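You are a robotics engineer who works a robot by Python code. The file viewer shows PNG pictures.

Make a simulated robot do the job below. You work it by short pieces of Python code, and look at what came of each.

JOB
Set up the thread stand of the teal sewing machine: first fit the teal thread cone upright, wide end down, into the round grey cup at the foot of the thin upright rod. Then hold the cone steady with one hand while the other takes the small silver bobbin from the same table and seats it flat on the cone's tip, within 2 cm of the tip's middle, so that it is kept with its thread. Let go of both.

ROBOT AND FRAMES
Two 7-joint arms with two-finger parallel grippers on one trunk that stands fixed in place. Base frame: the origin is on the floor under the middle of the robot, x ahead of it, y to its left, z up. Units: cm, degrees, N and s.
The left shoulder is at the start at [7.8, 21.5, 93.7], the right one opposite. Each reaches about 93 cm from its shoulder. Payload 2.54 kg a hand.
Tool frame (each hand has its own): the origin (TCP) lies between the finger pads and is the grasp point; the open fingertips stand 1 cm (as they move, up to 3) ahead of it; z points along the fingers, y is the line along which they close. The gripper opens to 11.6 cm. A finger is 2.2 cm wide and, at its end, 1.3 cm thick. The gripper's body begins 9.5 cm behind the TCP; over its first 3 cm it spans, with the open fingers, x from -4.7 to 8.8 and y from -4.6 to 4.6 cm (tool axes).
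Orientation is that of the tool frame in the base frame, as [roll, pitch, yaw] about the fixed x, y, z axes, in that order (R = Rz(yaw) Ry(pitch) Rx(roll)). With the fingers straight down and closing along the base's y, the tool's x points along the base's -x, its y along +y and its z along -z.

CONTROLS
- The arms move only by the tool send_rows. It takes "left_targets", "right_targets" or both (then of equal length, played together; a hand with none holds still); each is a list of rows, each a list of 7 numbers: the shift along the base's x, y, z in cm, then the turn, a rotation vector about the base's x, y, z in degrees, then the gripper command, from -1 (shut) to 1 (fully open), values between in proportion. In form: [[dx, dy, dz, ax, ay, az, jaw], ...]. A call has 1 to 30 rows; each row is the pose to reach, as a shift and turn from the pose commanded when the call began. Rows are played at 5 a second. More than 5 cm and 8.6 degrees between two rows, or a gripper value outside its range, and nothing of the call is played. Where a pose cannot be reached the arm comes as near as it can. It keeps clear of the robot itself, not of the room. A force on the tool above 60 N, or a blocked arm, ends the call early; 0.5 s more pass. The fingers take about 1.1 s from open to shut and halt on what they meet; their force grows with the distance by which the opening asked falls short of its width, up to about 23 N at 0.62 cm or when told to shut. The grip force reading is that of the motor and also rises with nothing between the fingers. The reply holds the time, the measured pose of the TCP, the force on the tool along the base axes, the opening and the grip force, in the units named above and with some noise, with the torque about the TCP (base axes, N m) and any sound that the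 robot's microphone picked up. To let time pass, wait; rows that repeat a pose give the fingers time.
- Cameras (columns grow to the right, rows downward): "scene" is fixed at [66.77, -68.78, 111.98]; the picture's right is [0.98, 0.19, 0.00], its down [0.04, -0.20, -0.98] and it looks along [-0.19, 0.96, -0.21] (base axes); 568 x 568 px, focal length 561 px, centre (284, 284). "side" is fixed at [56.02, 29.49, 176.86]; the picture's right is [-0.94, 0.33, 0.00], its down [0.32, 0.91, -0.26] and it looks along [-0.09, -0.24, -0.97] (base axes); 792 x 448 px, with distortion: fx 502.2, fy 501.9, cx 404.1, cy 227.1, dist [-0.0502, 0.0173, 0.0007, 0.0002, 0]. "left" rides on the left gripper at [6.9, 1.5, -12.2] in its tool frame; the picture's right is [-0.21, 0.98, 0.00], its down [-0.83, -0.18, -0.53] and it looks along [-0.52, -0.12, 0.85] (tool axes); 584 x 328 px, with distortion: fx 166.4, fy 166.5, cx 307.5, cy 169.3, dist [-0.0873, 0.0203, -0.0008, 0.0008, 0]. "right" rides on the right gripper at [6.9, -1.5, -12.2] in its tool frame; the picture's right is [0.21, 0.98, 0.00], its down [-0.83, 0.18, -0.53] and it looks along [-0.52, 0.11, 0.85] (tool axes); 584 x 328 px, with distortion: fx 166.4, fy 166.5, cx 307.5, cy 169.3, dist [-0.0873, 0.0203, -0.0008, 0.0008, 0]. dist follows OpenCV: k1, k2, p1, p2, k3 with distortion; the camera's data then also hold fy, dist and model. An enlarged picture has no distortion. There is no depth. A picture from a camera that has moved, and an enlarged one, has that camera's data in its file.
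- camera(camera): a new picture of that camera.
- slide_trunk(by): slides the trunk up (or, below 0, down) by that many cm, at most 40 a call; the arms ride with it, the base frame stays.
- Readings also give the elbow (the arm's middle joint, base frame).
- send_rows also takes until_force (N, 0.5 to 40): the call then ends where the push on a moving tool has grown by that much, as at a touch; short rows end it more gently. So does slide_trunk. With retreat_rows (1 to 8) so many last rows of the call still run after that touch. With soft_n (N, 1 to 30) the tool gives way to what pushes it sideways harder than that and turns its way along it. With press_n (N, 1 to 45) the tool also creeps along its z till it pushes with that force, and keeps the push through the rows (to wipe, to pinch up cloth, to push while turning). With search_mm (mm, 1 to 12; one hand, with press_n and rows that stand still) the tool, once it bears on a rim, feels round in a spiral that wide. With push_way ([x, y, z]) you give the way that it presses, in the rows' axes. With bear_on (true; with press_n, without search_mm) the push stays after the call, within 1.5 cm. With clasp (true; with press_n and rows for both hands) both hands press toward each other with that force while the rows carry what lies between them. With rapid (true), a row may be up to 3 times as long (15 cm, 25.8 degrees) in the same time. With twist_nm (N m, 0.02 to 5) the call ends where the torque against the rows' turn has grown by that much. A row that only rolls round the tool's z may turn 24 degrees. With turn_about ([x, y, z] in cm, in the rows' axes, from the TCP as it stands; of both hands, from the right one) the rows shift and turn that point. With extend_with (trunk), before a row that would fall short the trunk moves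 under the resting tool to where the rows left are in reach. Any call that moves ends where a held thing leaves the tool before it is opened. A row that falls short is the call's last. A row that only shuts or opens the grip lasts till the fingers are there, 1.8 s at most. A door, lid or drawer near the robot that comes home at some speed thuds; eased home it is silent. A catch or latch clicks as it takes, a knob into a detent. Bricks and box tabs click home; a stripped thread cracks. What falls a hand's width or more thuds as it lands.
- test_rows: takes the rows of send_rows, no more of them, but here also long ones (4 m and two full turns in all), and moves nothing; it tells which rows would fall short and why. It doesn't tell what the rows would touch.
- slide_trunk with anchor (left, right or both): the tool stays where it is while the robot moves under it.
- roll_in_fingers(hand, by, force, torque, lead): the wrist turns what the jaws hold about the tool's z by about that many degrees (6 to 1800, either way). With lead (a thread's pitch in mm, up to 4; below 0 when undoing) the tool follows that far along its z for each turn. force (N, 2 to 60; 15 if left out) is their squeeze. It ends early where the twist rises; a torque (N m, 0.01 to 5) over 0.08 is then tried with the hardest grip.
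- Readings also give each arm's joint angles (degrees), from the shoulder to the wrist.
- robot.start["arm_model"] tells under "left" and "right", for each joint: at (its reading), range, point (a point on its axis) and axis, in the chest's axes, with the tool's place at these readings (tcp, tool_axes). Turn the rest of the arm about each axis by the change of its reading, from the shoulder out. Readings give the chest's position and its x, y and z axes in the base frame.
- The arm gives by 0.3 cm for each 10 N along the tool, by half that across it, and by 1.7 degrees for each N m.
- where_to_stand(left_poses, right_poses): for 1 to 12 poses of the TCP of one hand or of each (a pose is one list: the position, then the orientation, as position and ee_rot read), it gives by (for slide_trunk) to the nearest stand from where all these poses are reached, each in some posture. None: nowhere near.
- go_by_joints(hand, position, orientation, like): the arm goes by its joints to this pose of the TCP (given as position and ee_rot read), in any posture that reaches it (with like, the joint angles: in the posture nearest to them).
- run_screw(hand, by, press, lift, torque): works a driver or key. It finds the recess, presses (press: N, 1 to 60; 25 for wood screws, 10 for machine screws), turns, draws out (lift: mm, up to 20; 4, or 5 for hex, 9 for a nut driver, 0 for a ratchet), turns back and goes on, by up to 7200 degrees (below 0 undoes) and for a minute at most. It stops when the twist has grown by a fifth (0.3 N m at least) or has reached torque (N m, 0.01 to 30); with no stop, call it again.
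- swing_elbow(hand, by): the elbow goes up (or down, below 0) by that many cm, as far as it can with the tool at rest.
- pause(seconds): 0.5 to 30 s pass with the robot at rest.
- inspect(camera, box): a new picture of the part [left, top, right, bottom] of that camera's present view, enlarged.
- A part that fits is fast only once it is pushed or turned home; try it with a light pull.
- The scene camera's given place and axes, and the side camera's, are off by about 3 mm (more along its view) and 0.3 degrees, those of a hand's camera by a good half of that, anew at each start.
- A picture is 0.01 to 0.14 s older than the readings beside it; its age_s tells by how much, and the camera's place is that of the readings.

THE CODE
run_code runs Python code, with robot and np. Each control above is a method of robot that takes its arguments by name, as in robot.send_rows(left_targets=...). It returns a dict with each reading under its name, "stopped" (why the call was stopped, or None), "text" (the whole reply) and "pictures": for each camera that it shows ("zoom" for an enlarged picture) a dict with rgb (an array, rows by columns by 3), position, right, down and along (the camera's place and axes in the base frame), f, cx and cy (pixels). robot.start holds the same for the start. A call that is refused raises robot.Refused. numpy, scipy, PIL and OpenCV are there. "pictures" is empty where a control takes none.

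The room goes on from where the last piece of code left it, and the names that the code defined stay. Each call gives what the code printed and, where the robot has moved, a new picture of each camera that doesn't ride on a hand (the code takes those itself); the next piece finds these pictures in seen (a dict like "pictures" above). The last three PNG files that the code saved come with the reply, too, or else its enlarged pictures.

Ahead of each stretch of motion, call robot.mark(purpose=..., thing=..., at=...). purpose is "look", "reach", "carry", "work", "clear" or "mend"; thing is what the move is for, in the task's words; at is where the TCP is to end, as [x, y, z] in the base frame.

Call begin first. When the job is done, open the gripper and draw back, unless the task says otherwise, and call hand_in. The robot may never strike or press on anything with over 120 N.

Request:
begin()

```text
The code runs in /workdir/runs/start0.
clock: 0.0
left_position: [44.45, 18.63, 107.94]
left_ee_rot: [-179.9, 0.0, 180.0]
left_contact_force: [1.3, 0.5, 0.2]
left_ft_torque: [0.0, 0.0, 0.03]
left_grip_width: 11.6
left_gripper_force: 0.1
left_joint angles: [142.0, 39.5, -99.0, 87.4, -49.3, 115.2, -125.9]
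left_elbow: [25.13, 42.4, 115.83]
right_position: [31.86, -9.67, 107.08]
right_ee_rot: [180.0, 0.1, -179.9]
right_contact_force: [-0.1, 0.0, 0.0]
right_ft_torque: [0.01, -0.03, 0.02]
right_grip_width: 11.59
right_gripper_force: 0.0
right_joint angles: [133.4, 34.3, -73.1, 103.9, -40.2, 115.2, -92.7]
right_elbow: [28.97, -39.65, 114.64]
trunk travel left (down, up): [-17.4, 11.5]
chest position: [4.8, -0.05, 93.85]
chest axes: [[1.0, 0.0, 0.0], [0.0, 1.0, 0.0], [0.0, 0.0, 1.0]]
at 0 s; pictures: scene, side
```

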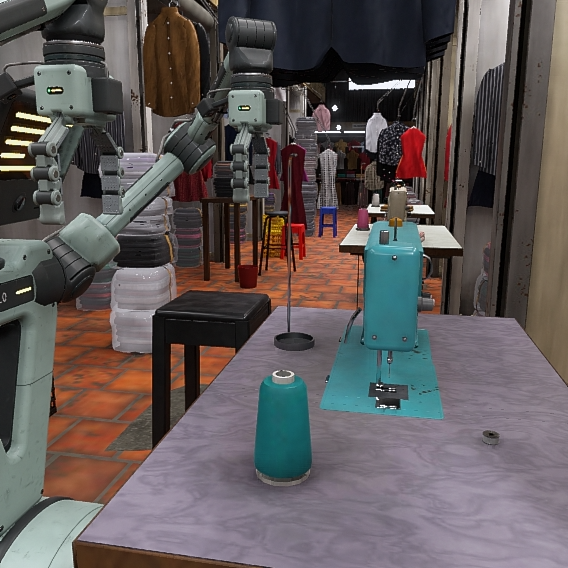

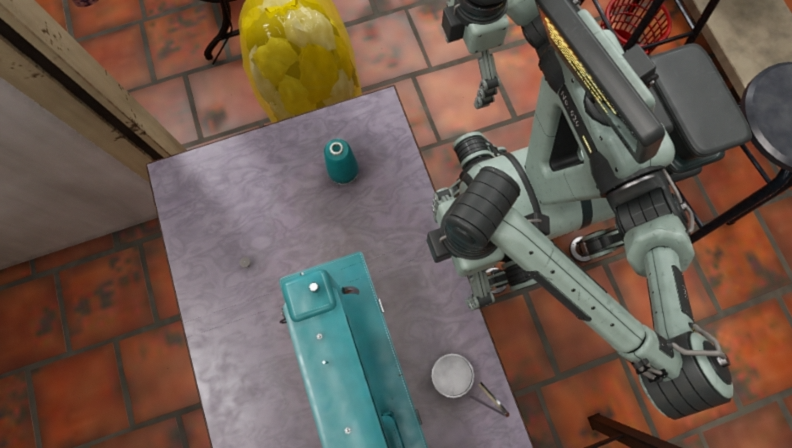

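```python
import json
from PIL import Image
print(robot.start.keys())
print(robot.start['arm_model'])
for k,v in robot.start['pictures'].items():
    print(k,{a:b for a,b in v.items() if a!='rgb'})
Z={}
def zoom(cam,box,name):
    r=robot.inspect(camera=cam,box=box)
    p=r['pictures']['zoom']
    Z[name]=p
    Image.fromarray(p['rgb']).save(name+'.png')
    print(name,p['rgb'].shape,{a:b for a,b in p.items() if a!='rgb'})
    return p
zoom('scene',[220,360,350,490],'sc_cone')
zoom('scene',[250,285,340,375],'sc_cup')
zoom('scene',[460,408,520,468],'sc_bob')
```

```text
dict_keys(['stopped', 'text', 'clock', 'left_position', 'left_ee_rot', 'left_contact_force', 'left_ft_torque', 'left_grip_width', 'left_gripper_force', 'left_joint angles', 'left_elbow', 'right_position', 'right_ee_rot', 'right_contact_force', 'right_ft_torque', 'right_grip_width', 'right_gripper_force', 'right_joint angles', 'right_elbow', 'trunk travel left (down, up)', 'chest position', 'chest axes', 'pictures', 'arm_model'])
{'left': {'at': [142.02, 39.45, -99.01, 87.39, -49.28, 115.16, -125.9], 'range': [[-66.0, 170.0], [-23.0, 147.0], [-147.0, 147.0], [2.0, 144.0], [-164.0, 164.0], [-115.0, 115.0], [-172.0, 172.0]], 'point': [[3.0, 15.06, 0.0], [3.0, 21.5, 0.0], [7.99, 28.17, 6.39], [20.65, 42.21, 22.1], [27.33, 35.58, 27.91], [39.6, 18.63, 37.75], [39.6, 18.63, 32.25]], 'axis': [[0.0, -1.0, 0.0], [-0.7882, 0.0, 0.6154], [-0.4752, -0.6354, -0.6086], [0.7172, 0.121, -0.6863], [-0.5308, 0.7329, -0.4256], [0.8101, 0.5864, -0.0006], [0.0002, 0.0007, 1.0]], 'slides': [False, False, False, False, False, False, False], 'tcp': [39.6, 18.62, 14.25], 'tool_axes': [[-1.0, 0.0, 0.0002], [0.0, 1.0, -0.0007], [-0.0002, -0.0007, -1.0]]}, 'right': {'at': [133.43, 34.31, -73.15, 103.94, -40.19, 115.16, -92.66], 'range':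 [[-66.0, 170.0], [-23.0, 147.0], [-147.0, 147.0], [2.0, 144.0], [-164.0, 164.0], [-115.0, 115.0], [-172.0, 172.0]], 'point': [[3.0, -15.06, 0.0], [3.0, -21.5, 0.0], [9.3, -27.42, 5.96], [24.38, -39.65, 21.04], [26.1, -30.53, 27.07], [27.07, -9.65, 36.95], [27.08, -9.64, 31.45]], 'axis': [[0.0, -1.0, 0.0], [0.6874, 0.0, -0.7262], [0.5999, -0.5636, 0.5679], [-0.7766, -0.2395, 0.5827], [0.0422, 0.9031, 0.4274], [-0.9989, 0.0471, -0.001], [0.0011, 0.0024, -1.0]], 'slides': [False, False, False, False, False, False, False], 'tcp': [27.1, -9.6, 13.45], 'tool_axes': [[-1.0, 0.0007, -0.0011], [0.0007, 1.0, 0.0024], [0.0011, 0.0024, -1.0]]}}
scene {'position': array([ 66.77, -68.78, 111.98]), 'right': array([0.9814, 0.1922, 0.    ]), 'down': array([ 0.0398, -0.2032, -0.9783]), 'along': array([-0.188 ,  0.9601, -0.2071]), 'f': 561.4, 'cx': 284.0, 'cy': 284.0, 'age_s': 0.054}
right {'position': array([ 25.16, -11.11, 119.3 ]), 'right': array([-0.2146,  0.9767,  0.0018]), 'down': array([0.8254, 0.1804, 0.5349]), 'along': array([ 0.5221,  0.1163, -0.8449]), 'f': 166.4, 'cx': 307.5, 'cy': 169.3, 'fy': 166.5, 'dist': array([-0.0873,  0.0203, -0.0008,  0.0008,  0.    ]), 'model': 'radial', 'age_s': 0.021}
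left {'position': array([ 37.56,  20.15, 120.14]), 'right': array([ 2.147e-01,  9.767e-01, -9.000e-04]), 'down': array([ 0.827 , -0.1813,  0.5322]), 'along': array([ 0.5196, -0.1151, -0.8466]), 'f': 166.4, 'cx': 307.5, 'cy': 169.3, 'fy': 166.5, 'dist': array([-0.0873,  0.0203, -0.0008,  0.0008,  0.    ]), 'model': 'radial', 'age_s': 0.038}
side {'position': array([ 56.02,  29.49, 176.86]), 'right': array([-0.9441,  0.3295,  0.    ]), 'down': array([ 0.3182,  0.9118, -0.2593]), 'along': array([-0.0855, -0.2449, -0.9658]), 'f': 502.2, 'cx': 404.1, 'cy': 227.1, 'fy': 501.9, 'dist': array([-0.0502,  0.0173,  0.0007,  0.0002,  0.    ]), 'model': 'radial', 'age_s': 0.061}
sc_cone (568, 568, 3) {'position': array([ 66.77, -68.78, 111.98]), 'right': array([0.9814, 0.1922, 0.    ]), 'down': array([ 0.0398, -0.2032, -0.9783]), 'along': array([-0.188 ,  0.9601, -0.2071]), 'f': 2452.8, 'cx': 279.6, 'cy': -332.1, 'age_s': 0.054}
sc_cup (568, 568, 3) {'position': array([ 66.77, -68.78, 111.98]), 'right': array([0.9814, 0.1922, 0.    ]), 'down': array([ 0.0398, -0.2032, -0.9783]), 'along': array([-0.188 ,  0.9601, -0.2071]), 'f': 3542.9, 'cx': 214.6, 'cy': -6.3, 'age_s': 0.054}
sc_bob (568, 568, 3) {'position': array([ 66.77, -68.78, 111.98]), 'right': array([0.9814, 0.1922, 0.    ]), 'down': array([ 0.0398, -0.2032, -0.9783]), 'along': array([-0.188 ,  0.9601, -0.2071]), 'f': 5314.3, 'cx': -1666.1, 'cy': -1173.9, 'age_s': 0.054}
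at 0 s; pictures: sc_cone.png, sc_cup.png, sc_bob.png
```

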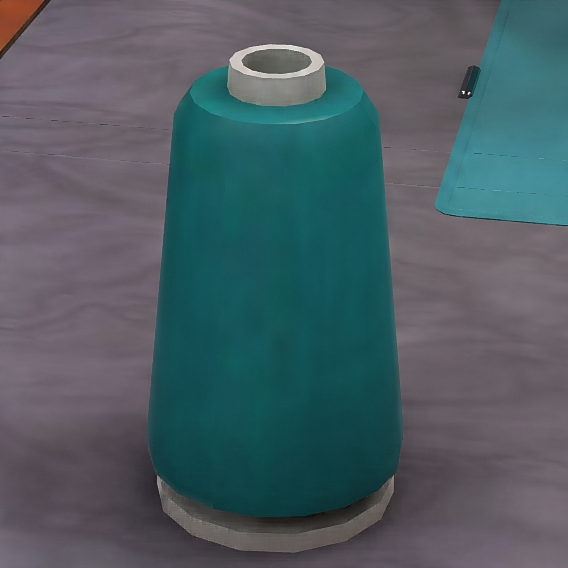

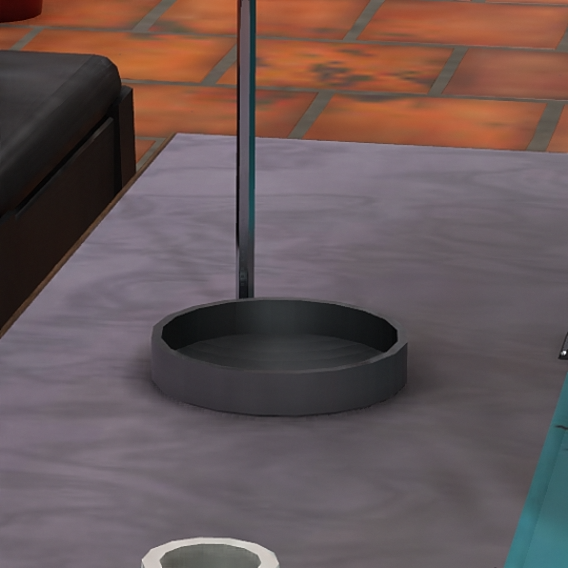

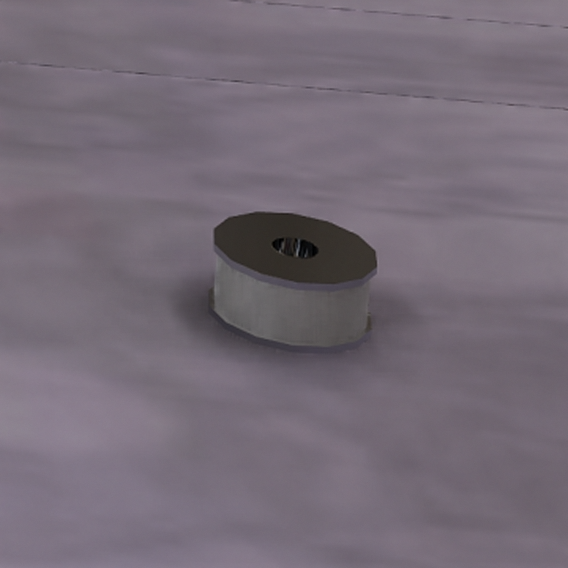

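```python
zoom('side',[300,122,380,202],'sd_cone')
zoom('side',[420,335,520,435],'sd_cup')
zoom('side',[215,233,275,293],'sd_bob')
```

```text
sd_cone (447, 792, 3) {'position': array([ 56.02,  29.49, 176.86]), 'right': array([-0.9441,  0.3295,  0.    ]), 'down': array([ 0.3182,  0.9118, -0.2593]), 'along': array([-0.0855, -0.2449, -0.9658]), 'f': 2787.7, 'cx': 753.0, 'cy': 586.5, 'age_s': 0.061}
sd_cup (447, 792, 3) {'position': array([ 56.02,  29.49, 176.86]), 'right': array([-0.9441,  0.3295,  0.    ]), 'down': array([ 0.3182,  0.9118, -0.2593]), 'along': array([-0.0855, -0.2449, -0.9658]), 'f': 2202.8, 'cx': 104.2, 'cy': -474.3, 'age_s': 0.061}
sd_bob (447, 792, 3) {'position': array([ 56.02,  29.49, 176.86]), 'right': array([-0.9441,  0.3295,  0.    ]), 'down': array([ 0.3182,  0.9118, -0.2593]), 'along': array([-0.0855, -0.2449, -0.9658]), 'f': 3710.4, 'cx': 1578.2, 'cy': -43.4, 'age_s': 0.061}
at 0 s; pictures: sd_cone.png, sd_cup.png, sd_bob.png
```

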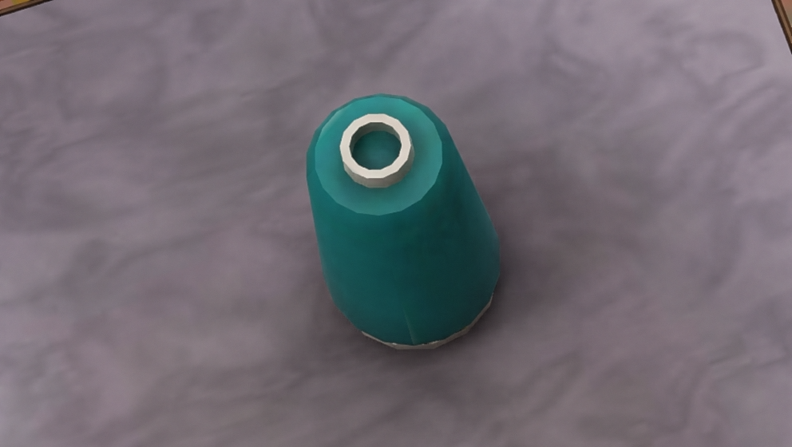

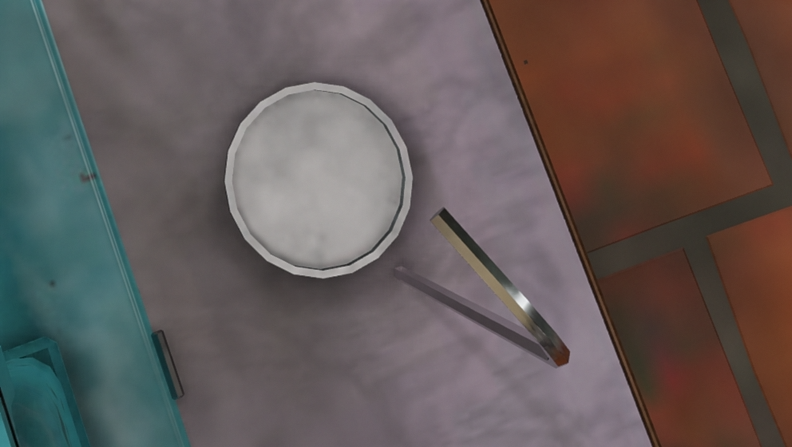

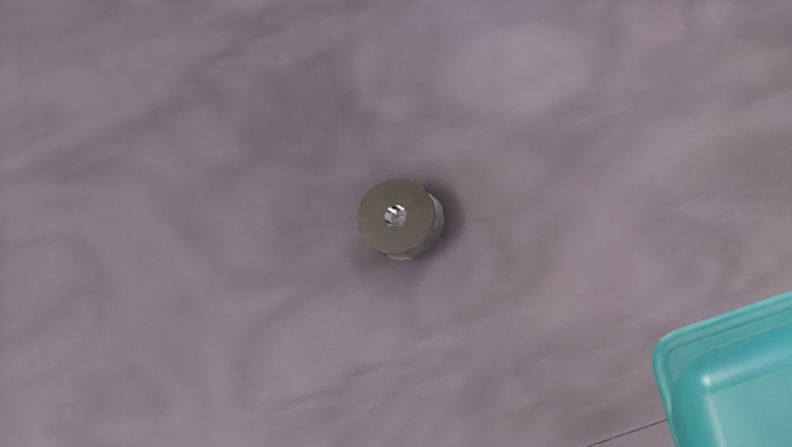

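```python
for c in ['left','right']:
    p=robot.camera(camera=c)['pictures'][c]
    Z[c+'0']=p
    Image.fromarray(p['rgb']).resize((1168,656),Image.LANCZOS).save(c+'0.png')
zoom('scene',[180,130,420,370],'sc_rod')
```

```text
sc_rod (568, 568, 3) {'position': array([ 66.77, -68.78, 111.98]), 'right': array([0.9814, 0.1922, 0.    ]), 'down': array([ 0.0398, -0.2032, -0.9783]), 'along': array([-0.188 ,  0.9601, -0.2071]), 'f': 1328.6, 'cx': 246.1, 'cy': 364.5, 'age_s': 0.054}
at 0 s; pictures: left0.png, right0.png, sc_rod.png
```

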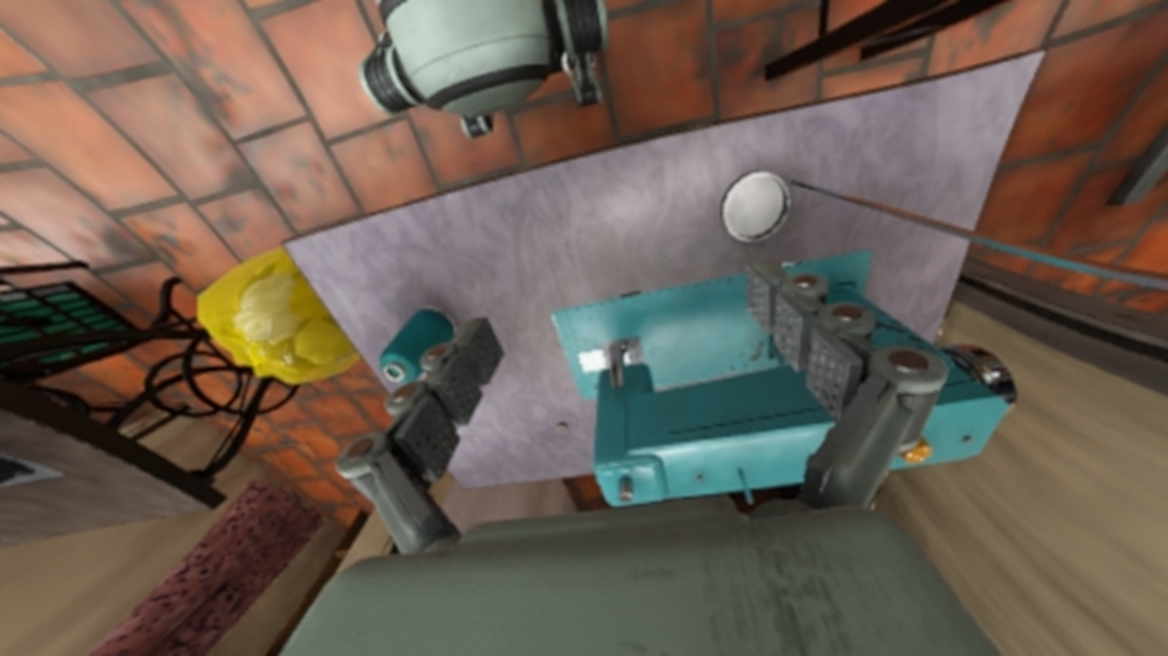

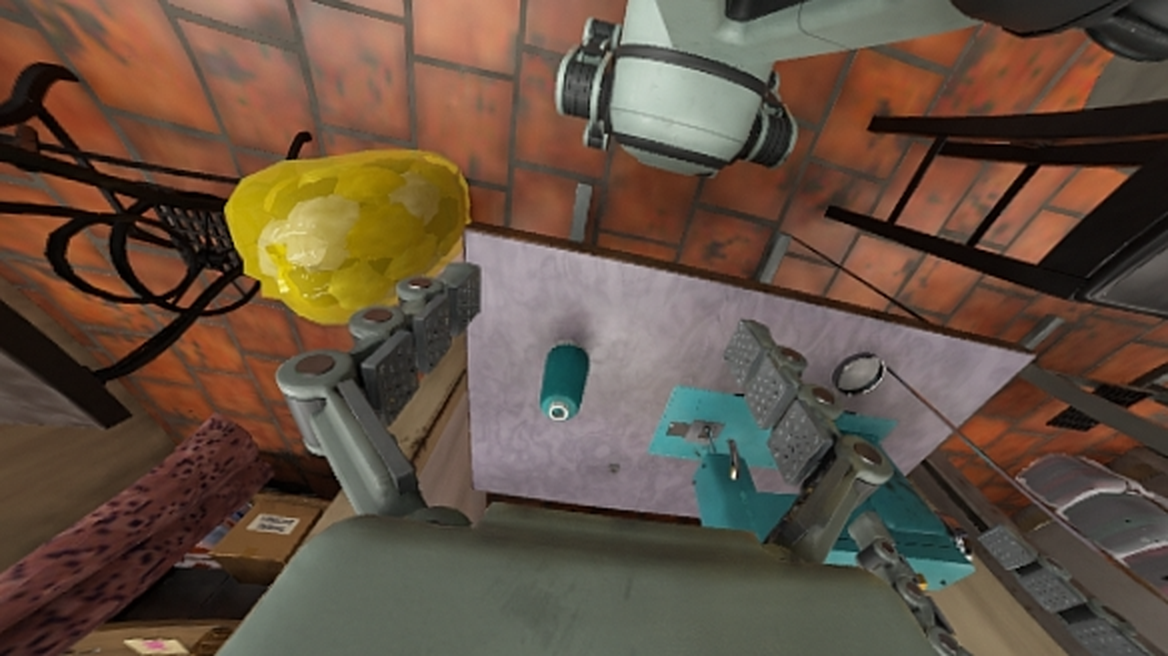

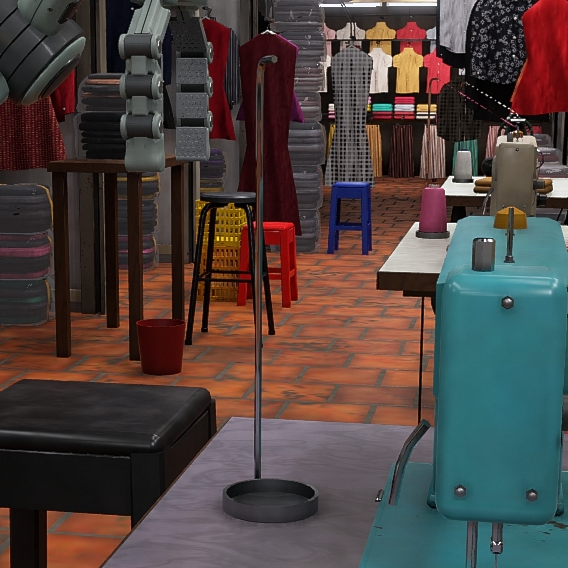

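```python
import cv2
from scipy.spatial.transform import Rotation as Rot
np.set_printoptions(precision=2,suppress=True)
def ray(p,u,v):
    if 'dist' in p and p['dist'] is not None:
        K=np.array([[p['f'],0,p['cx']],[0,p.get('fy',p['f']),p['cy']],[0,0,1]])
        x,y=cv2.undistortPointsIter(np.array([[[u,v]]],float),K,np.array(p['dist'],float),None,None,(3,100,1e-9))[0,0]
    else:
        x=(u-p['cx'])/p['f'];y=(v-p['cy'])/p['f']
    d=np.array(p['along'])+x*np.array(p['right'])+y*np.array(p['down'])
    return np.array(p['position'],float),d/np.linalg.norm(d)
def tri(*obs):
    A=np.zeros((3,3));b=np.zeros(3);rs=[ray(*o) for o in obs]
    for o,d in rs:
        M=np.eye(3)-np.outer(d,d);A+=M;b+=M@o
    X=np.linalg.solve(A,b)
    return X,[round(float(np.linalg.norm(np.cross(X-o,d))),2) for o,d in rs]
def onz(p,u,v,z):
    o,d=ray(p,u,v);return o+d*(z-o[2])/d[2]
def proj(p,X):
    X=np.array(X,float)-p['position']
    x,y,z=X@p['right'],X@p['down'],X@p['along']
    x=x/z;y=y/z
    if 'dist' in p and p['dist'] is not None:
        k1,k2,p1,p2,k3=p['dist'];r2=x*x+y*y;k=1+k1*r2+k2*r2*r2+k3*r2**3
        x,y=x*k+2*p1*x*y+p2*(r2+2*x*x),y*k+p1*(r2+2*y*y)+2*p2*x*y
    return np.array([p['cx']+p['f']*x,p['cy']+p.get('fy',p['f'])*y])
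S=robot.start['pictures']
print('cone tip',tri((Z['sc_cone'],276.5,61),(Z['sd_cone'],375.5,146)))
print('cone tip4',tri((Z['sc_cone'],276.5,61),(Z['sd_cone'],375.5,146),(Z['left0'],393.5/2,372/2),(Z['right0'],559/2,411.5/2)))
print('cup rim',tri((Z['sc_cup'],279.5,335),(Z['sd_cup'],318.5,180)))
print('bobbin top',tri((Z['sc_bob'],295,247),(Z['sd_bob'],395.5,216)))
print('rod top',tri((Z['sc_rod'],260,61),(Z['sd_cup'],562,357)))
print('rod arm end',tri((Z['sc_rod'],275,59),(Z['sd_cup'],437,213)))
print('rod foot',onz(Z['sd_cup'],400,271,75))
```

```text
cone tip (array([ 55.37, -11.45,  89.49]), [0.1, 0.1])
cone tip4 (array([ 55.38, -11.45,  89.48]), [0.08, 0.12, 0.1, 0.11])
cup rim (array([48.37, 34.96, 78.87]), [0.14, 0.14])
bobbin top (array([79.86,  0.88, 78.53]), [0.09, 0.09])
rod top (array([ 46.57,  39.46, 113.76]), [0.14, 0.14])
rod arm end (array([ 48.5 ,  34.91, 113.84]), [0.24, 0.24])
rod foot [45.91 39.92 75.  ]
at 0 s; pictures: none, as the robot has not moved
```

```python
def size(p,X,px): return px*((np.array(X)-p['position'])@p['along'])/p['f']
tip=np.array([55.38,-11.45,89.48]);cup=np.array([48.37,34.96,78.87]);bob=np.array([79.86,0.88,78.53])
print('tip outer',size(Z['sc_cone'],tip,97),size(Z['sd_cone'],tip,71),'inner',size(Z['sc_cone'],tip,70))
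print('cup outer',size(Z['sc_cup'],cup,257),size(Z['sd_cup'],cup,187),'inner',size(Z['sc_cup'],cup,237),size(Z['sd_cup'],cup,173))
print('bob',size(Z['sc_bob'],bob,164),size(Z['sd_bob'],bob,77))
for z in [77,77.3,77.6,78,78.5,79,79.5,80,87,88,88.5]:
    c=[55.38,-11.45,z]
    print(z,proj(Z['sc_cone'],c),size(Z['sc_cone'],c,100))
def circ(c,r,n=64):
    t=np.linspace(0,2*np.pi,n);return np.array(c)+r*np.c_[np.cos(t),np.sin(t),0*t]
def draw(p,curves,name,scale=1):
    im=p['rgb'].copy()
    if scale!=1: im=cv2.resize(im,None,fx=scale,fy=scale,interpolation=cv2.INTER_CUBIC)
    for cu in curves:
        pts=np.array([proj(p,X)*scale for X in cu])
        cv2.polylines(im,[(pts*16).astype(np.int32)],False,(255,255,0),1,cv2.LINE_AA,4)
    Image.fromarray(im).save(name)
tz=77.3
draw(Z['sc_cone'],[circ(tip,1.22),circ([55.38,-11.45,tz],3.15),circ([55.38,-11.45,88.6],2.2),circ([55.38,-11.45,79.3],3.3),circ([55.38,-11.45,87.7],2.6)],'a.png')
draw(Z['sc_cup'],[circ(cup,4.0),circ([cup[0],cup[1],tz],4.0)],'b.png')
draw(Z['sc_bob'],[circ(bob,1.05),circ([bob[0],bob[1],tz],1.05)],'c.png')
```

```text
tip outer 2.4457067396444874 2.4061231947483592 inner 1.7649430079908675
cup outer 7.973322175336588 7.975872080079897 inner 7.352830177255919 7.37874796713274
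bob 2.2017821959618384 2.0739069887343686
77 [273.53 509.94] 2.626720931180691
77.3 [273.53 499.57] 2.624187907697325
77.6 [273.52 489.18] 2.6216548842139593
78 [273.52 475.3 ] 2.618277519569471
78.5 [273.51 457.89] 2.614055813763861
79 [273.5  440.42] 2.6098341079582514
79.5 [273.49 422.9 ] 2.6056124021526412
80 [273.48 405.32] 2.6013906963470315
87 [273.33 153.1 ] 2.5422868150684925
88 [273.31 116.11] 2.533843403457273
88.5 [273.3   97.52] 2.529621697651663
at 0 s; pictures: a.png, b.png, c.png
```

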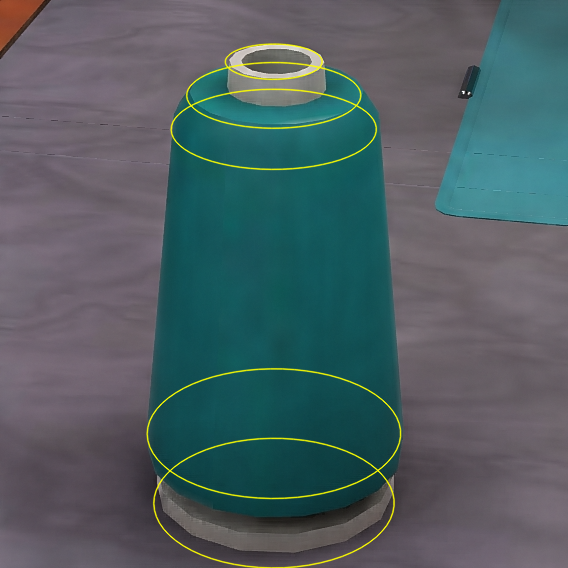

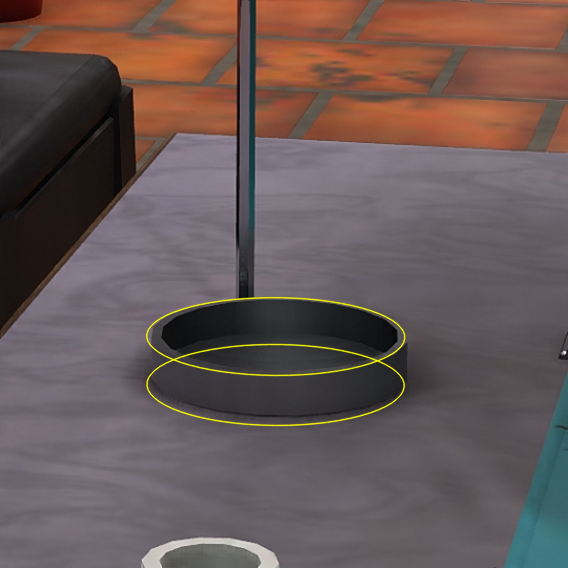

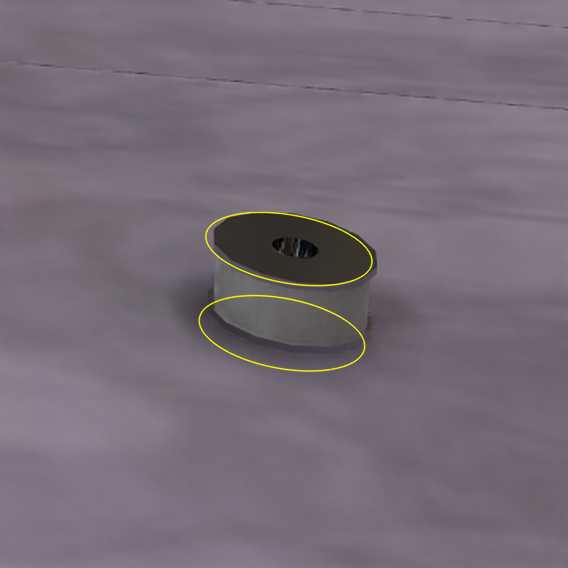

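```python
zoom('scene',[0,0,240,240],'sc_rg')
zoom('scene',[160,10,360,210],'sc_lg')
zoom('scene',[280,200,500,420],'sc_mach')
```

```text
sc_rg (568, 568, 3) {'position': array([ 66.77, -68.78, 111.98]), 'right': array([0.98, 0.19, 0.  ]), 'down': array([ 0.04, -0.2 , -0.98]), 'along': array([-0.19,  0.96, -0.21]), 'f': 1328.6, 'cx': 672.1, 'cy': 672.1, 'age_s': 0.054}
sc_lg (568, 568, 3) {'position': array([ 66.77, -68.78, 111.98]), 'right': array([0.98, 0.19, 0.  ]), 'down': array([ 0.04, -0.2 , -0.98]), 'along': array([-0.19,  0.96, -0.21]), 'f': 1594.3, 'cx': 352.2, 'cy': 778.2, 'age_s': 0.054}
sc_mach (568, 568, 3) {'position': array([ 66.77, -68.78, 111.98]), 'right': array([0.98, 0.19, 0.  ]), 'down': array([ 0.04, -0.2 , -0.98]), 'along': array([-0.19,  0.96, -0.21]), 'f': 1449.4, 'cx': 10.3, 'cy': 216.9, 'age_s': 0.054}
at 0 s; pictures: sc_rg.png, sc_lg.png, sc_mach.png
```

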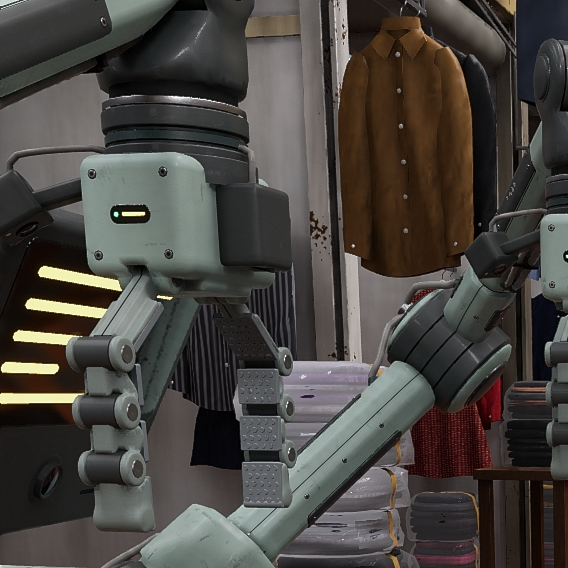

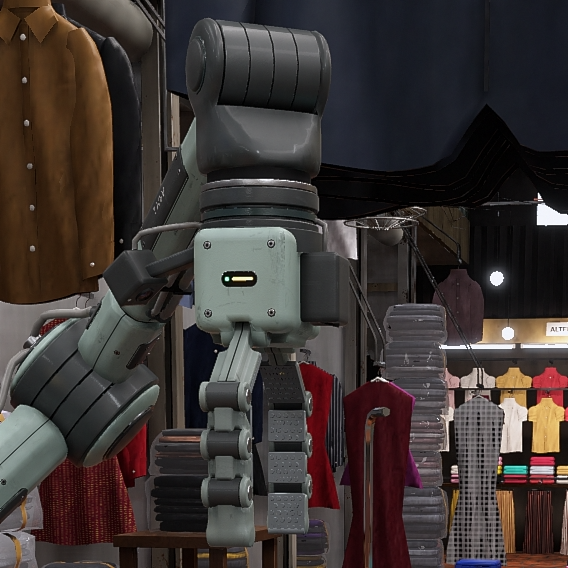

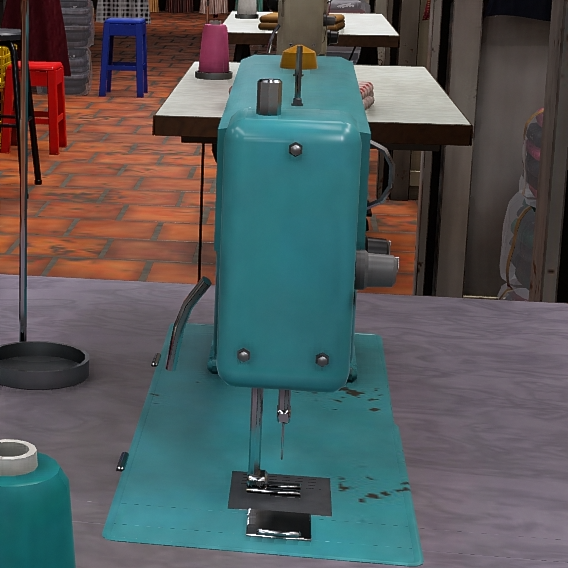

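```python
zoom('side',[220,235,480,448],'sd_mach')
zoom('side',[400,150,600,320],'sd_lg')
zoom('right',[120,100,480,300],'r_fing')
```

```text
sd_mach (447, 792, 3) {'position': array([ 56.02,  29.49, 176.86]), 'right': array([-0.94,  0.33,  0.  ]), 'down': array([ 0.32,  0.91, -0.26]), 'along': array([-0.09, -0.24, -0.97]), 'f': 1038.3, 'cx': 509.7, 'cy': -16.4, 'age_s': 0.061}
sd_lg (447, 792, 3) {'position': array([ 56.02,  29.49, 176.86]), 'right': array([-0.94,  0.33,  0.  ]), 'down': array([ 0.32,  0.91, -0.26]), 'along': array([-0.09, -0.24, -0.97]), 'f': 1309.0, 'cx': 143.7, 'cy': 202.8, 'age_s': 0.061}
r_fing (327, 584, 3) {'position': array([ 25.16, -11.11, 119.3 ]), 'right': array([-0.21,  0.98,  0.  ]), 'down': array([0.83, 0.18, 0.53]), 'along': array([ 0.52,  0.12, -0.84]), 'f': 244.3, 'cx': 305.1, 'cy': 112.9, 'age_s': 0.021}
at 0 s; pictures: sd_mach.png, sd_lg.png, r_fing.png
```

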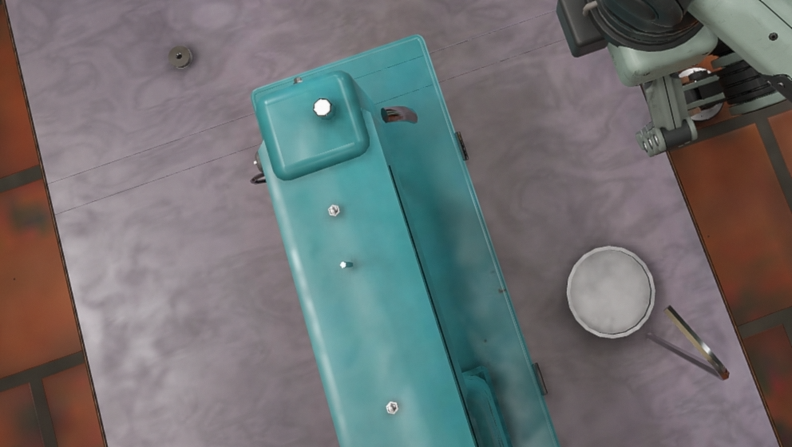

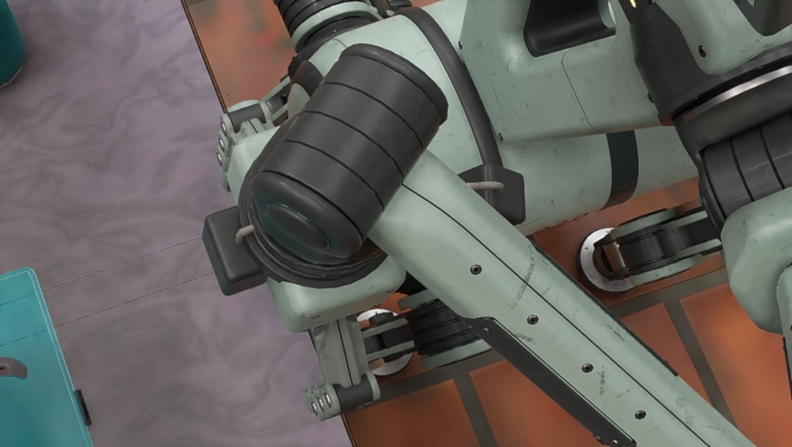

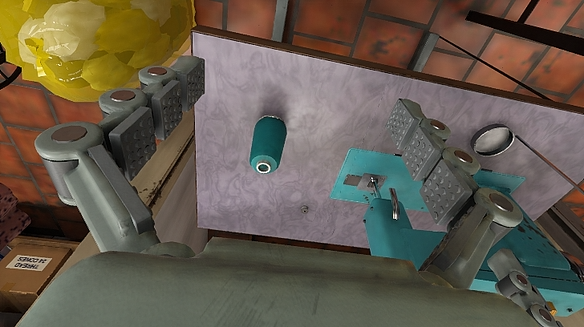

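```python
def onplane(p,u,v,ax,val):
    o,d=ray(p,u,v);return o+d*(val-o[ax])/d[ax]
R0=np.array(robot.start['right_position']);L0=np.array(robot.start['left_position'])
for nm,(u,v) in dict(a=(243,463),b=(283,463),c=(243,506),d=(283,506),e=(240,416),f=(240,451),g=(238,370),h=(238,404)).items():
    print(nm,onplane(Z['sc_rg'],u,v,1,R0[1]+5.8)-R0)
# pins at x=+1.2
for nm,(u,v) in dict(p1=(127,354),p2=(132,412),p3=(137,469),q1=(287,361),q2=(290,408),q3=(292,454),root1=(160,275),root2=(243,300)).items():
    print(nm,onplane(Z['sc_rg'],u,v,0,R0[0]+1.4)-R0)
print('left')
for nm,(u,v) in dict(a=(268,494),b=(304,494),c=(268,533),d=(304,533)).items():
    print(nm,onplane(Z['sc_lg'],u,v,1,L0[1]+5.8)-L0)
for nm,(u,v) in dict(wl=(188,60),wr=(330,70),wt=(260,22),fl=(201,205),fr=(322,205),cam=(104,275),cam2=(130,308),cab=(135,232),box=(349,290)).items():
    print(nm,onplane(Z['sc_lg'],u,v,1,L0[1])-L0)
print('knob',tri((Z['sc_mach'],269,81),(Z['sd_mach'],322,107)))
print('pin',tri((Z['sc_mach'],299.5,46),(Z['sd_mach'],343,265)))
print('lever',tri((Z['sc_mach'],207,281),(Z['sd_mach'],384,115)),tri((Z['sc_mach'],170,368),(Z['sd_mach'],416,116)))
for uv in [(422,34),(252,91),(557,447)]: print('bed',onz(Z['sd_mach'],*uv,77.8))
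for uv in [(345,70),(262,100),(278,182),(368,152),(445,380),(330,400)]: print('head',onz(Z['sd_mach'],*uv,100))
for uv in [(394,86),(148,165),(525,447),(205,447)]: print('table',onz(S['side'],*uv,77.6))
print('head front',[onplane(Z['sc_mach'],u,v,1,8.5) for u,v in [(218,130),(360,130),(218,385),(350,385)]])
```

```text
a [-0.77  5.8   1.19]
b [1.5  5.8  1.21]
c [-0.93  5.8  -1.06]
d [ 1.35  5.8  -1.02]
e [-0.77  5.8   3.62]
f [-0.9   5.8   1.81]
g [-0.71  5.8   5.96]
h [-0.83  5.8   4.23]
p1 [ 1.4  -7.19  6.41]
p2 [ 1.4  -7.18  4.02]
p3 [ 1.4  -7.15  1.63]
q1 [1.4  7.1  6.43]
q2 [1.4  7.13 4.01]
q3 [1.4  7.05 1.62]
root1 [ 1.4  -4.24  9.84]
root2 [1.4  2.89 9.24]
left
a [-1.02  5.8   0.95]
b [1.17 5.8  0.96]
c [-1.04  5.8  -1.34]
d [ 1.15  5.8  -1.32]
wl [-3.69 -0.   23.83]
wr [ 4.02 -0.   23.02]
wt [ 0.28 -0.   25.52]
fl [-3.12 -0.   16.5 ]
fr [ 3.56 -0.   16.32]
cam [-8.74 -0.   12.98]
cam2 [-7.3  -0.   11.21]
cab [-6.89 -0.   15.19]
box [ 5.03 -0.   11.95]
knob (array([ 65.3 ,  14.85, 102.45]), [0.1, 0.1])
pin (array([ 66.94,  25.9 , 103.47]), [0.12, 0.12])
lever (array([62.11, 14.85, 90.54]), [0.12, 0.12]) (array([59.94, 14.95, 85.01]), [0.22, 0.22])
bed [57.    6.36 77.8 ]
bed [74.16  6.3  77.8 ]
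bed [57.26 45.71 77.8 ]
head [ 63.08  12.26 100.  ]
head [ 69.57  12.39 100.  ]
head [ 70.1   18.57 100.  ]
head [ 63.26  18.66 100.  ]
head [ 62.86  35.46 100.  ]
head [ 70.78  34.07 100.  ]
table [ 38.64 -27.12  77.6 ]
table [ 94.57 -26.85  77.6 ]
table [40.   51.45 77.6 ]
table [96.07 32.05 77.6 ]
head front [array([ 62.92,   8.5 , 100.51]), array([ 70.29,   8.5 , 100.72]), array([63.34,  8.5 , 86.28]), array([70.44,  8.5 , 86.74])]
at 0 s; pictures: none, as the robot has not moved
```

```python
Rdown=np.array([[-1,0,0],[0,1,0],[0,0,-1.]])
def ori(az,tilt):
    # tilt from straight down, fingers pointing toward azimuth az
    return Rot.from_euler('z',az,degrees=True)*Rot.from_euler('y',-tilt,degrees=True)*Rot.from_matrix(Rdown)
def rpy(R): return R.as_euler('xyz',degrees=True)
def frpy(a): return Rot.from_euler('xyz',a,degrees=True)
print(ori(0,60).as_matrix())
cmd={'left':[L0.copy(),frpy(robot.start['left_ee_rot']),1.0],'right':[R0.copy(),frpy(robot.start['right_ee_rot']),1.0]}
def row(h,P,R,j):
    p0,r0,_=cmd[h]
    return [*map(float,np.array(P)-p0),*map(float,(R*r0.inv()).as_rotvec(degrees=True)),float(j)]
def tcp_for(pt,R,off): return np.array(pt,float)-R.apply(off)
TZ=77.6
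for az0 in [-30,-10]:
  for tl in [60,70]:
    Rp=ori(az0,tl);Rq=ori(62,tl)
    G=tcp_for([tip[0],tip[1],84],Rp,[0,0,1.5]);Q=tcp_for([cup[0],cup[1],84.3],Rq,[0,0,1.5])
    rows=[row('left',G-Rp.apply([0,0,8]),Rp,1),row('left',G,Rp,1),row('left',G+[0,0,5],Rp,1),row('left',Q+[0,0,5],Rq,1),row('left',Q,Rq,1)]
    r=robot.test_rows(left_targets=rows)
    print(az0,tl,r['text'])
for az0,az1,tl in [(30,90,25),(45,90,30),(45,100,25),(30,110,25)]:
    Rp=ori(az0,tl);Rq=ori(az1,tl)
    G=tcp_for([bob[0],bob[1],78.1],Rp,[0,0,2.6]);Q=tcp_for([cup[0],cup[1],90.3],Rq,[0,0,2.6])
    rows=[row('right',G+[0,0,6],Rp,1),row('right',G,Rp,1),row('right',[52,-2,98],ori(60,tl),1),row('right',Q+[0,0,3],Rq,1),row('right',Q,Rq,1)]
    r=robot.test_rows(right_targets=rows)
    print(az0,az1,tl,r['text'])
print(r.keys())
```

```text
[[-0.5   0.    0.87]
 [ 0.    1.    0.  ]
 [-0.87  0.   -0.5 ]]
-30 60 every row is in reach
-30 70 every row is in reach
-10 60 left hand would fall short: row 1, 2, 3, 4 (row 1: the arm would meet the other arm; short by 12.2 cm and 21.0 degrees; another posture of the arm reaches the last pose; with extend_with the robot looks for a place from which the rows are in reach)
-10 70 left hand would fall short: row 1, 2, 3, 4 (row 1: the arm would meet the other arm; short by 11.8 cm and 24.0 degrees; another posture of the arm reaches the last pose; with extend_with the robot looks for a place from which the rows are in reach)
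30 90 25 right hand would fall short: row 1, 4, 5 (row 1: joint 7 at its end (1 is at the shoulder); short by 0.6 cm and 0.0 degrees; the last pose is in reach with the trunk moved by 10.0 cm; with extend_with the robot looks for a place from which the rows are in reach)
45 90 30 right hand would fall short: row 1, 2, 3, 4, 5 (row 1: joint 7 at its end (1 is at the shoulder); short by 7.0 cm and 7.0 degrees; the last pose is in reach with the trunk moved by 10.0 cm; with extend_with the robot looks for a place from which the rows are in reach)
45 100 25 right hand would fall short: row 1, 2, 3, 4, 5 (row 1: joint 7 at its end (1 is at the shoulder); short by 8.1 cm and 8.0 degrees; the last pose is in reach with the trunk moved by 10.0 cm; with extend_with the robot looks for a place from which the rows are in reach)
30 110 25 right hand would fall short: row 1, 4, 5 (row 1: joint 7 at its end (1 is at the shoulder); short by 0.6 cm and 0.0 degrees; the last pose is in reach with the trunk moved by 10.0 cm; with extend_with the robot looks for a place from which the rows are in reach)
dict_keys(['stopped', 'text', 'right hand would fall short', 'pictures'])
at 0 s; pictures: scene, side
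```

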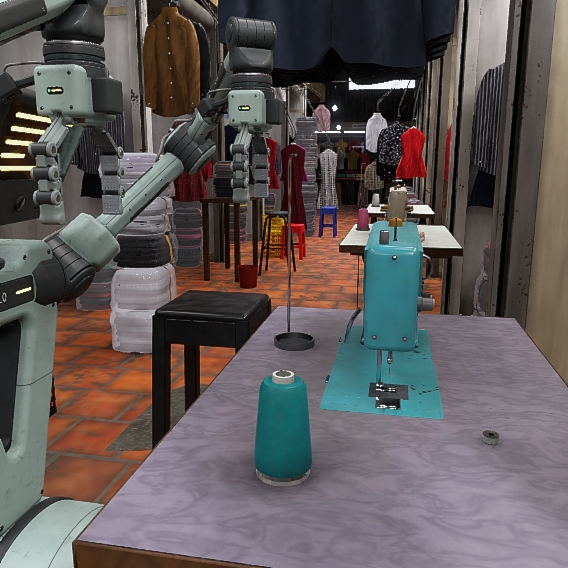

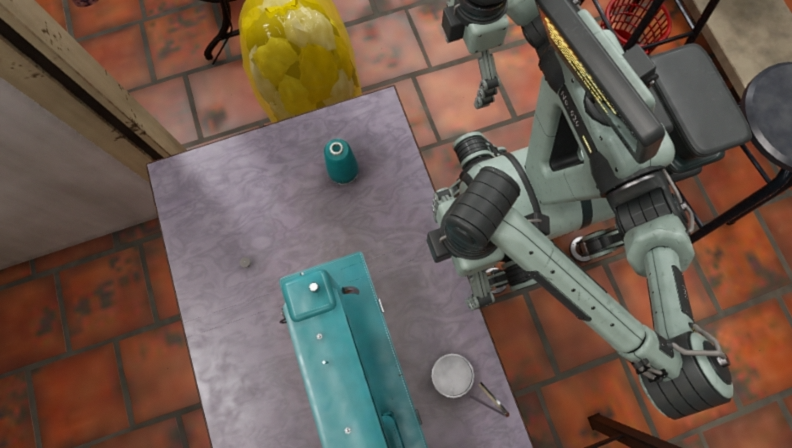

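```python
flip=Rot.from_euler('z',180,degrees=True)
def oriU(az,tl): return ori(az,tl)*flip
for azL,tlL,azB,azT,tl in [(62,65,45,90,27),(62,65,45,100,27),(62,70,45,110,27),(55,70,45,100,27),(62,60,45,100,27),(62,70,45,80,30),(70,70,45,100,27)]:
    Rp=ori(-32,tlL);Rq=ori(azL,tlL)
    G=tcp_for([tip[0],tip[1],84],Rp,[0,0,1.5]);Q=tcp_for([cup[0],cup[1],84.3],Rq,[0,0,1.5])
    L=[(G-Rp.apply([0,0,8]),Rp),(G,Rp),(G+[0,0,5],Rp),(Q+[0,0,4],Rq),(Q,Rq)]
    Rb=oriU(azB,tl);Rt=oriU(azT,tl)
    B=tcp_for([bob[0],bob[1],78.1],Rb,[0,0,2.6]);T=tcp_for([cup[0],cup[1],90.3],Rt,[0,0,2.6])
    R=[(R0,cmd['right'][1])]*5+[([55,-12,98],ori(-70,0)),(B+[0,0,6],Rb),(B,Rb),(B+[0,0,6],Rb),([52,2,96],oriU(65,tl)),(T+[0,0,2],Rt),(T,Rt)]
    L+= [L[-1]]*(len(R)-len(L))
    r=robot.test_rows(left_targets=[row('left',p,q,1) for p,q in L],right_targets=[row('right',p,q,1) for p,q in R])
    print(azL,tlL,azB,azT,tl,r['text'])
    print('   ',robot.where_to_stand(left_poses=[[*map(float,Q),*map(float,rpy(Rq))]]*2,right_poses=[[*map(float,B),*map(float,rpy(Rb))],[*map(float,T),*map(float,rpy(Rt))]])['text'])
```

```text
62 65 45 90 27 every row is in reach
    by: 10.0
62 65 45 100 27 every row is in reach
    by: 10.0
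62 70 45 110 27 right hand would fall short: row 11, 12 (row 11: joint 2 at its end (1 is at the shoulder); short by 0.7 cm and 1.0 degrees; the last pose is in reach with the trunk moved by 5.0 cm; with extend_with the robot looks for a place from which the rows are in reach)
    by: 10.0
55 70 45 100 27 every row is in reach
    by: 10.0
62 60 45 100 27 right hand would fall short: row 11, 12 (row 11: the arm would meet the other arm; short by 17.7 cm and 19.0 degrees; the last pose is in reach with the trunk moved by 5.0 cm; with extend_with the robot looks for a place from which the rows are in reach)
    by: 10.0
62 70 45 80 30 every row is in reach
    by: 10.0
70 70 45 100 27 right hand would fall short: row 11, 12 (row 11: the arm would meet the other arm; short by 22.2 cm and 24.0 degrees; the last pose is in reach with the trunk moved by 5.0 cm; with extend_with the robot looks for a place from which the rows are in reach)
    by: 10.0
at 0 s; pictures: scene, side
```

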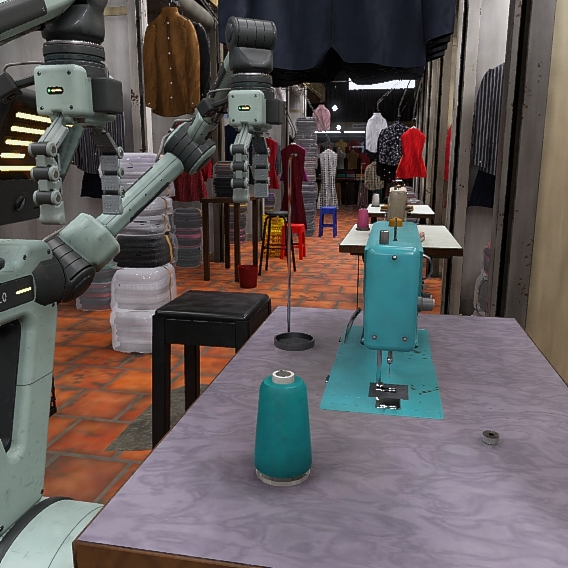

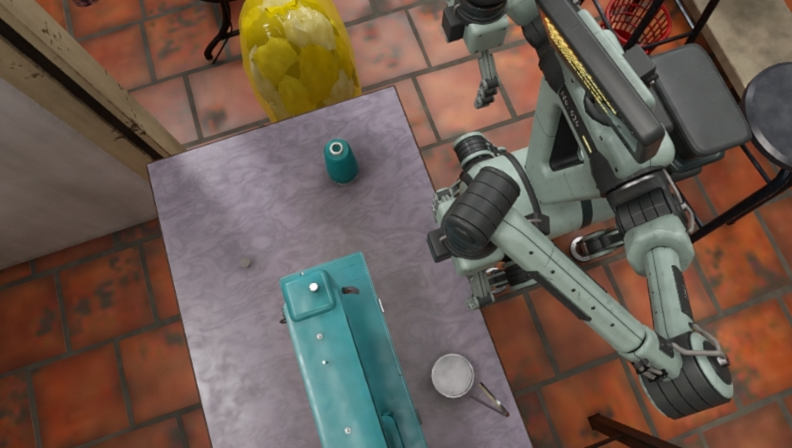

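```python
from scipy.optimize import least_squares
AM=robot.start['arm_model'];chest0=np.array(robot.start['chest position'])
def fk(h,q,chest):
    m=AM[h];R=np.eye(3);t=np.zeros(3);pts=[]
    for i in range(7):
        a=np.array(m['axis'][i]);a=a/np.linalg.norm(a);p=np.array(m['point'][i])
        pts.append(R@p+t+chest)
        Ri=Rot.from_rotvec(a*np.radians(q[i]-m['at'][i])).as_matrix()
        t=t+R@(p-Ri@p);R=R@Ri
    return R@np.array(m['tcp'])+t+chest,R@np.array(m['tool_axes']).T,np.array(pts)
def ik(h,P,Rt,chest,q0,ez=None):
    lo,hi=np.array(AM[h]['range']).T
    def f(q):
        p,R,pts=fk(h,q,chest)
        e=[*(p-P),*(Rot.from_matrix(R)*Rt.inv()).as_rotvec()*30]
        if ez is not None: e.append(0.05*(pts[3][2]-ez))
        e+=list((q-q0)*0.0005)
        return e
    s=least_squares(f,np.clip(q0,lo+.01,hi-.01),bounds=(lo,hi))
    p,R,pts=fk(h,s.x,chest)
    return s.x,np.linalg.norm(s.fun[:6]),pts
Rq=ori(60,68);Q=tcp_for([cup[0],cup[1],84.3],Rq,[0,0,1.7])
Rt=oriU(95,27);T=tcp_for([cup[0],cup[1],90.3],Rt,[0,0,2.6])
for dz in [0,10]:
    ch=chest0+[0,0,dz]
    for ez in [80,90,100,110,120]:
        q,e,pts=ik('left',Q,Rq,ch,np.array(AM['left']['at']),ez+dz)
        print(dz,'L',q.round(0),round(e,2),pts[3],pts[5])
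    for ez in [100,105,110,115,120]:
        q,e,pts=ik('right',T,Rt,ch,np.array([130,0,-70,50,-40,100,-40.]),ez+dz/2)
        print(dz,'R',q.round(0),round(e,2),pts[3],pts[5])
```

```text
0 L [ 130.   42. -134.  136. -120.  115.  -38.] 0.09 [ 29.39  43.62 110.33] [36.71 14.79 93.73]
0 L [ 130.   42. -134.  136. -120.  115.  -38.] 0.06 [ 29.4   43.58 110.36] [36.7  14.77 93.73]
0 L [ 130.   41. -134.  136. -119.  115.  -38.] 0.03 [ 29.41  43.54 110.4 ] [36.69 14.75 93.73]
0 L [ 130.   41. -134.  136. -119.  115.  -38.] 0.0 [ 29.42  43.5  110.44] [36.69 14.72 93.73]
0 L [ 142.   30. -147.  136. -112.  102.  -31.] 0.01 [ 28.19  38.1  117.  ] [36.69 14.72 93.74]
0 R [100. -23. -62.  50. -89.  88. -19.] 0.0 [ 38.72  -6.24 100.07] [ 49.4   23.16 113.56]
0 R [110. -20. -80.  50. -67.  79. -22.] 0.0 [ 38.06  -7.8  105.01] [ 49.4   23.16 113.56]
0 R [121. -20. -99.  50. -43.  70. -28.] 0.0 [ 35.74  -7.84 109.99] [ 49.4   23.16 113.56]
0 R [ 131.  -23. -118.   50.  -17.   65.  -38.] 0.01 [ 32.18  -6.24 113.86] [ 49.4   23.15 113.56]
0 R [ 131.  -23. -118.   50.  -17.   64.  -38.] 0.04 [ 32.11  -6.24 113.95] [ 49.38  23.12 113.55]
10 L [ 114.   38. -138.  133. -130.  115.  -27.] 0.07 [ 34.29  42.09 113.91] [36.71 14.76 93.72]
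10 L [ 114.   38. -138.  133. -130.  115.  -27.] 0.04 [ 34.31  42.05 113.95] [36.7  14.75 93.72]
10 L [ 114.   38. -138.  133. -129.  115.  -27.] 0.01 [ 34.32  42.01 113.98] [36.69 14.73 93.73]
10 L [ 122.   30. -147.  133. -123.  106.  -20.] 0.0 [ 35.    37.9  118.64] [36.69 14.72 93.74]
10 L [ 122.   30. -147.  133. -123.  106.  -20.] 0.04 [ 34.99  37.88 118.68] [36.7  14.71 93.77]
10 R [ 91. -19. -73.  60. -90.  79. -17.] 0.0 [ 40.34  -8.55 105.02] [ 49.4   23.16 113.56]
10 R [101. -17. -86.  60. -73.  70. -19.] 0.0 [ 40.11  -9.42 110.01] [ 49.4   23.16 113.56]
10 R [ 111.  -18. -100.   60.  -54.   61.  -23.] 0.0 [ 38.63  -9.12 115.  ] [ 49.4   23.16 113.56]
10 R [ 122.  -21. -117.   60.  -29.   53.  -34.] 0.0 [ 35.46  -7.25 119.97] [ 49.4   23.16 113.56]
10 R [ 125.  -23. -122.   60.  -19.   52.  -38.] 0.02 [ 34.12  -6.31 121.29] [ 49.39  23.14 113.56]
at 0 s; pictures: none, as the robot has not moved
```

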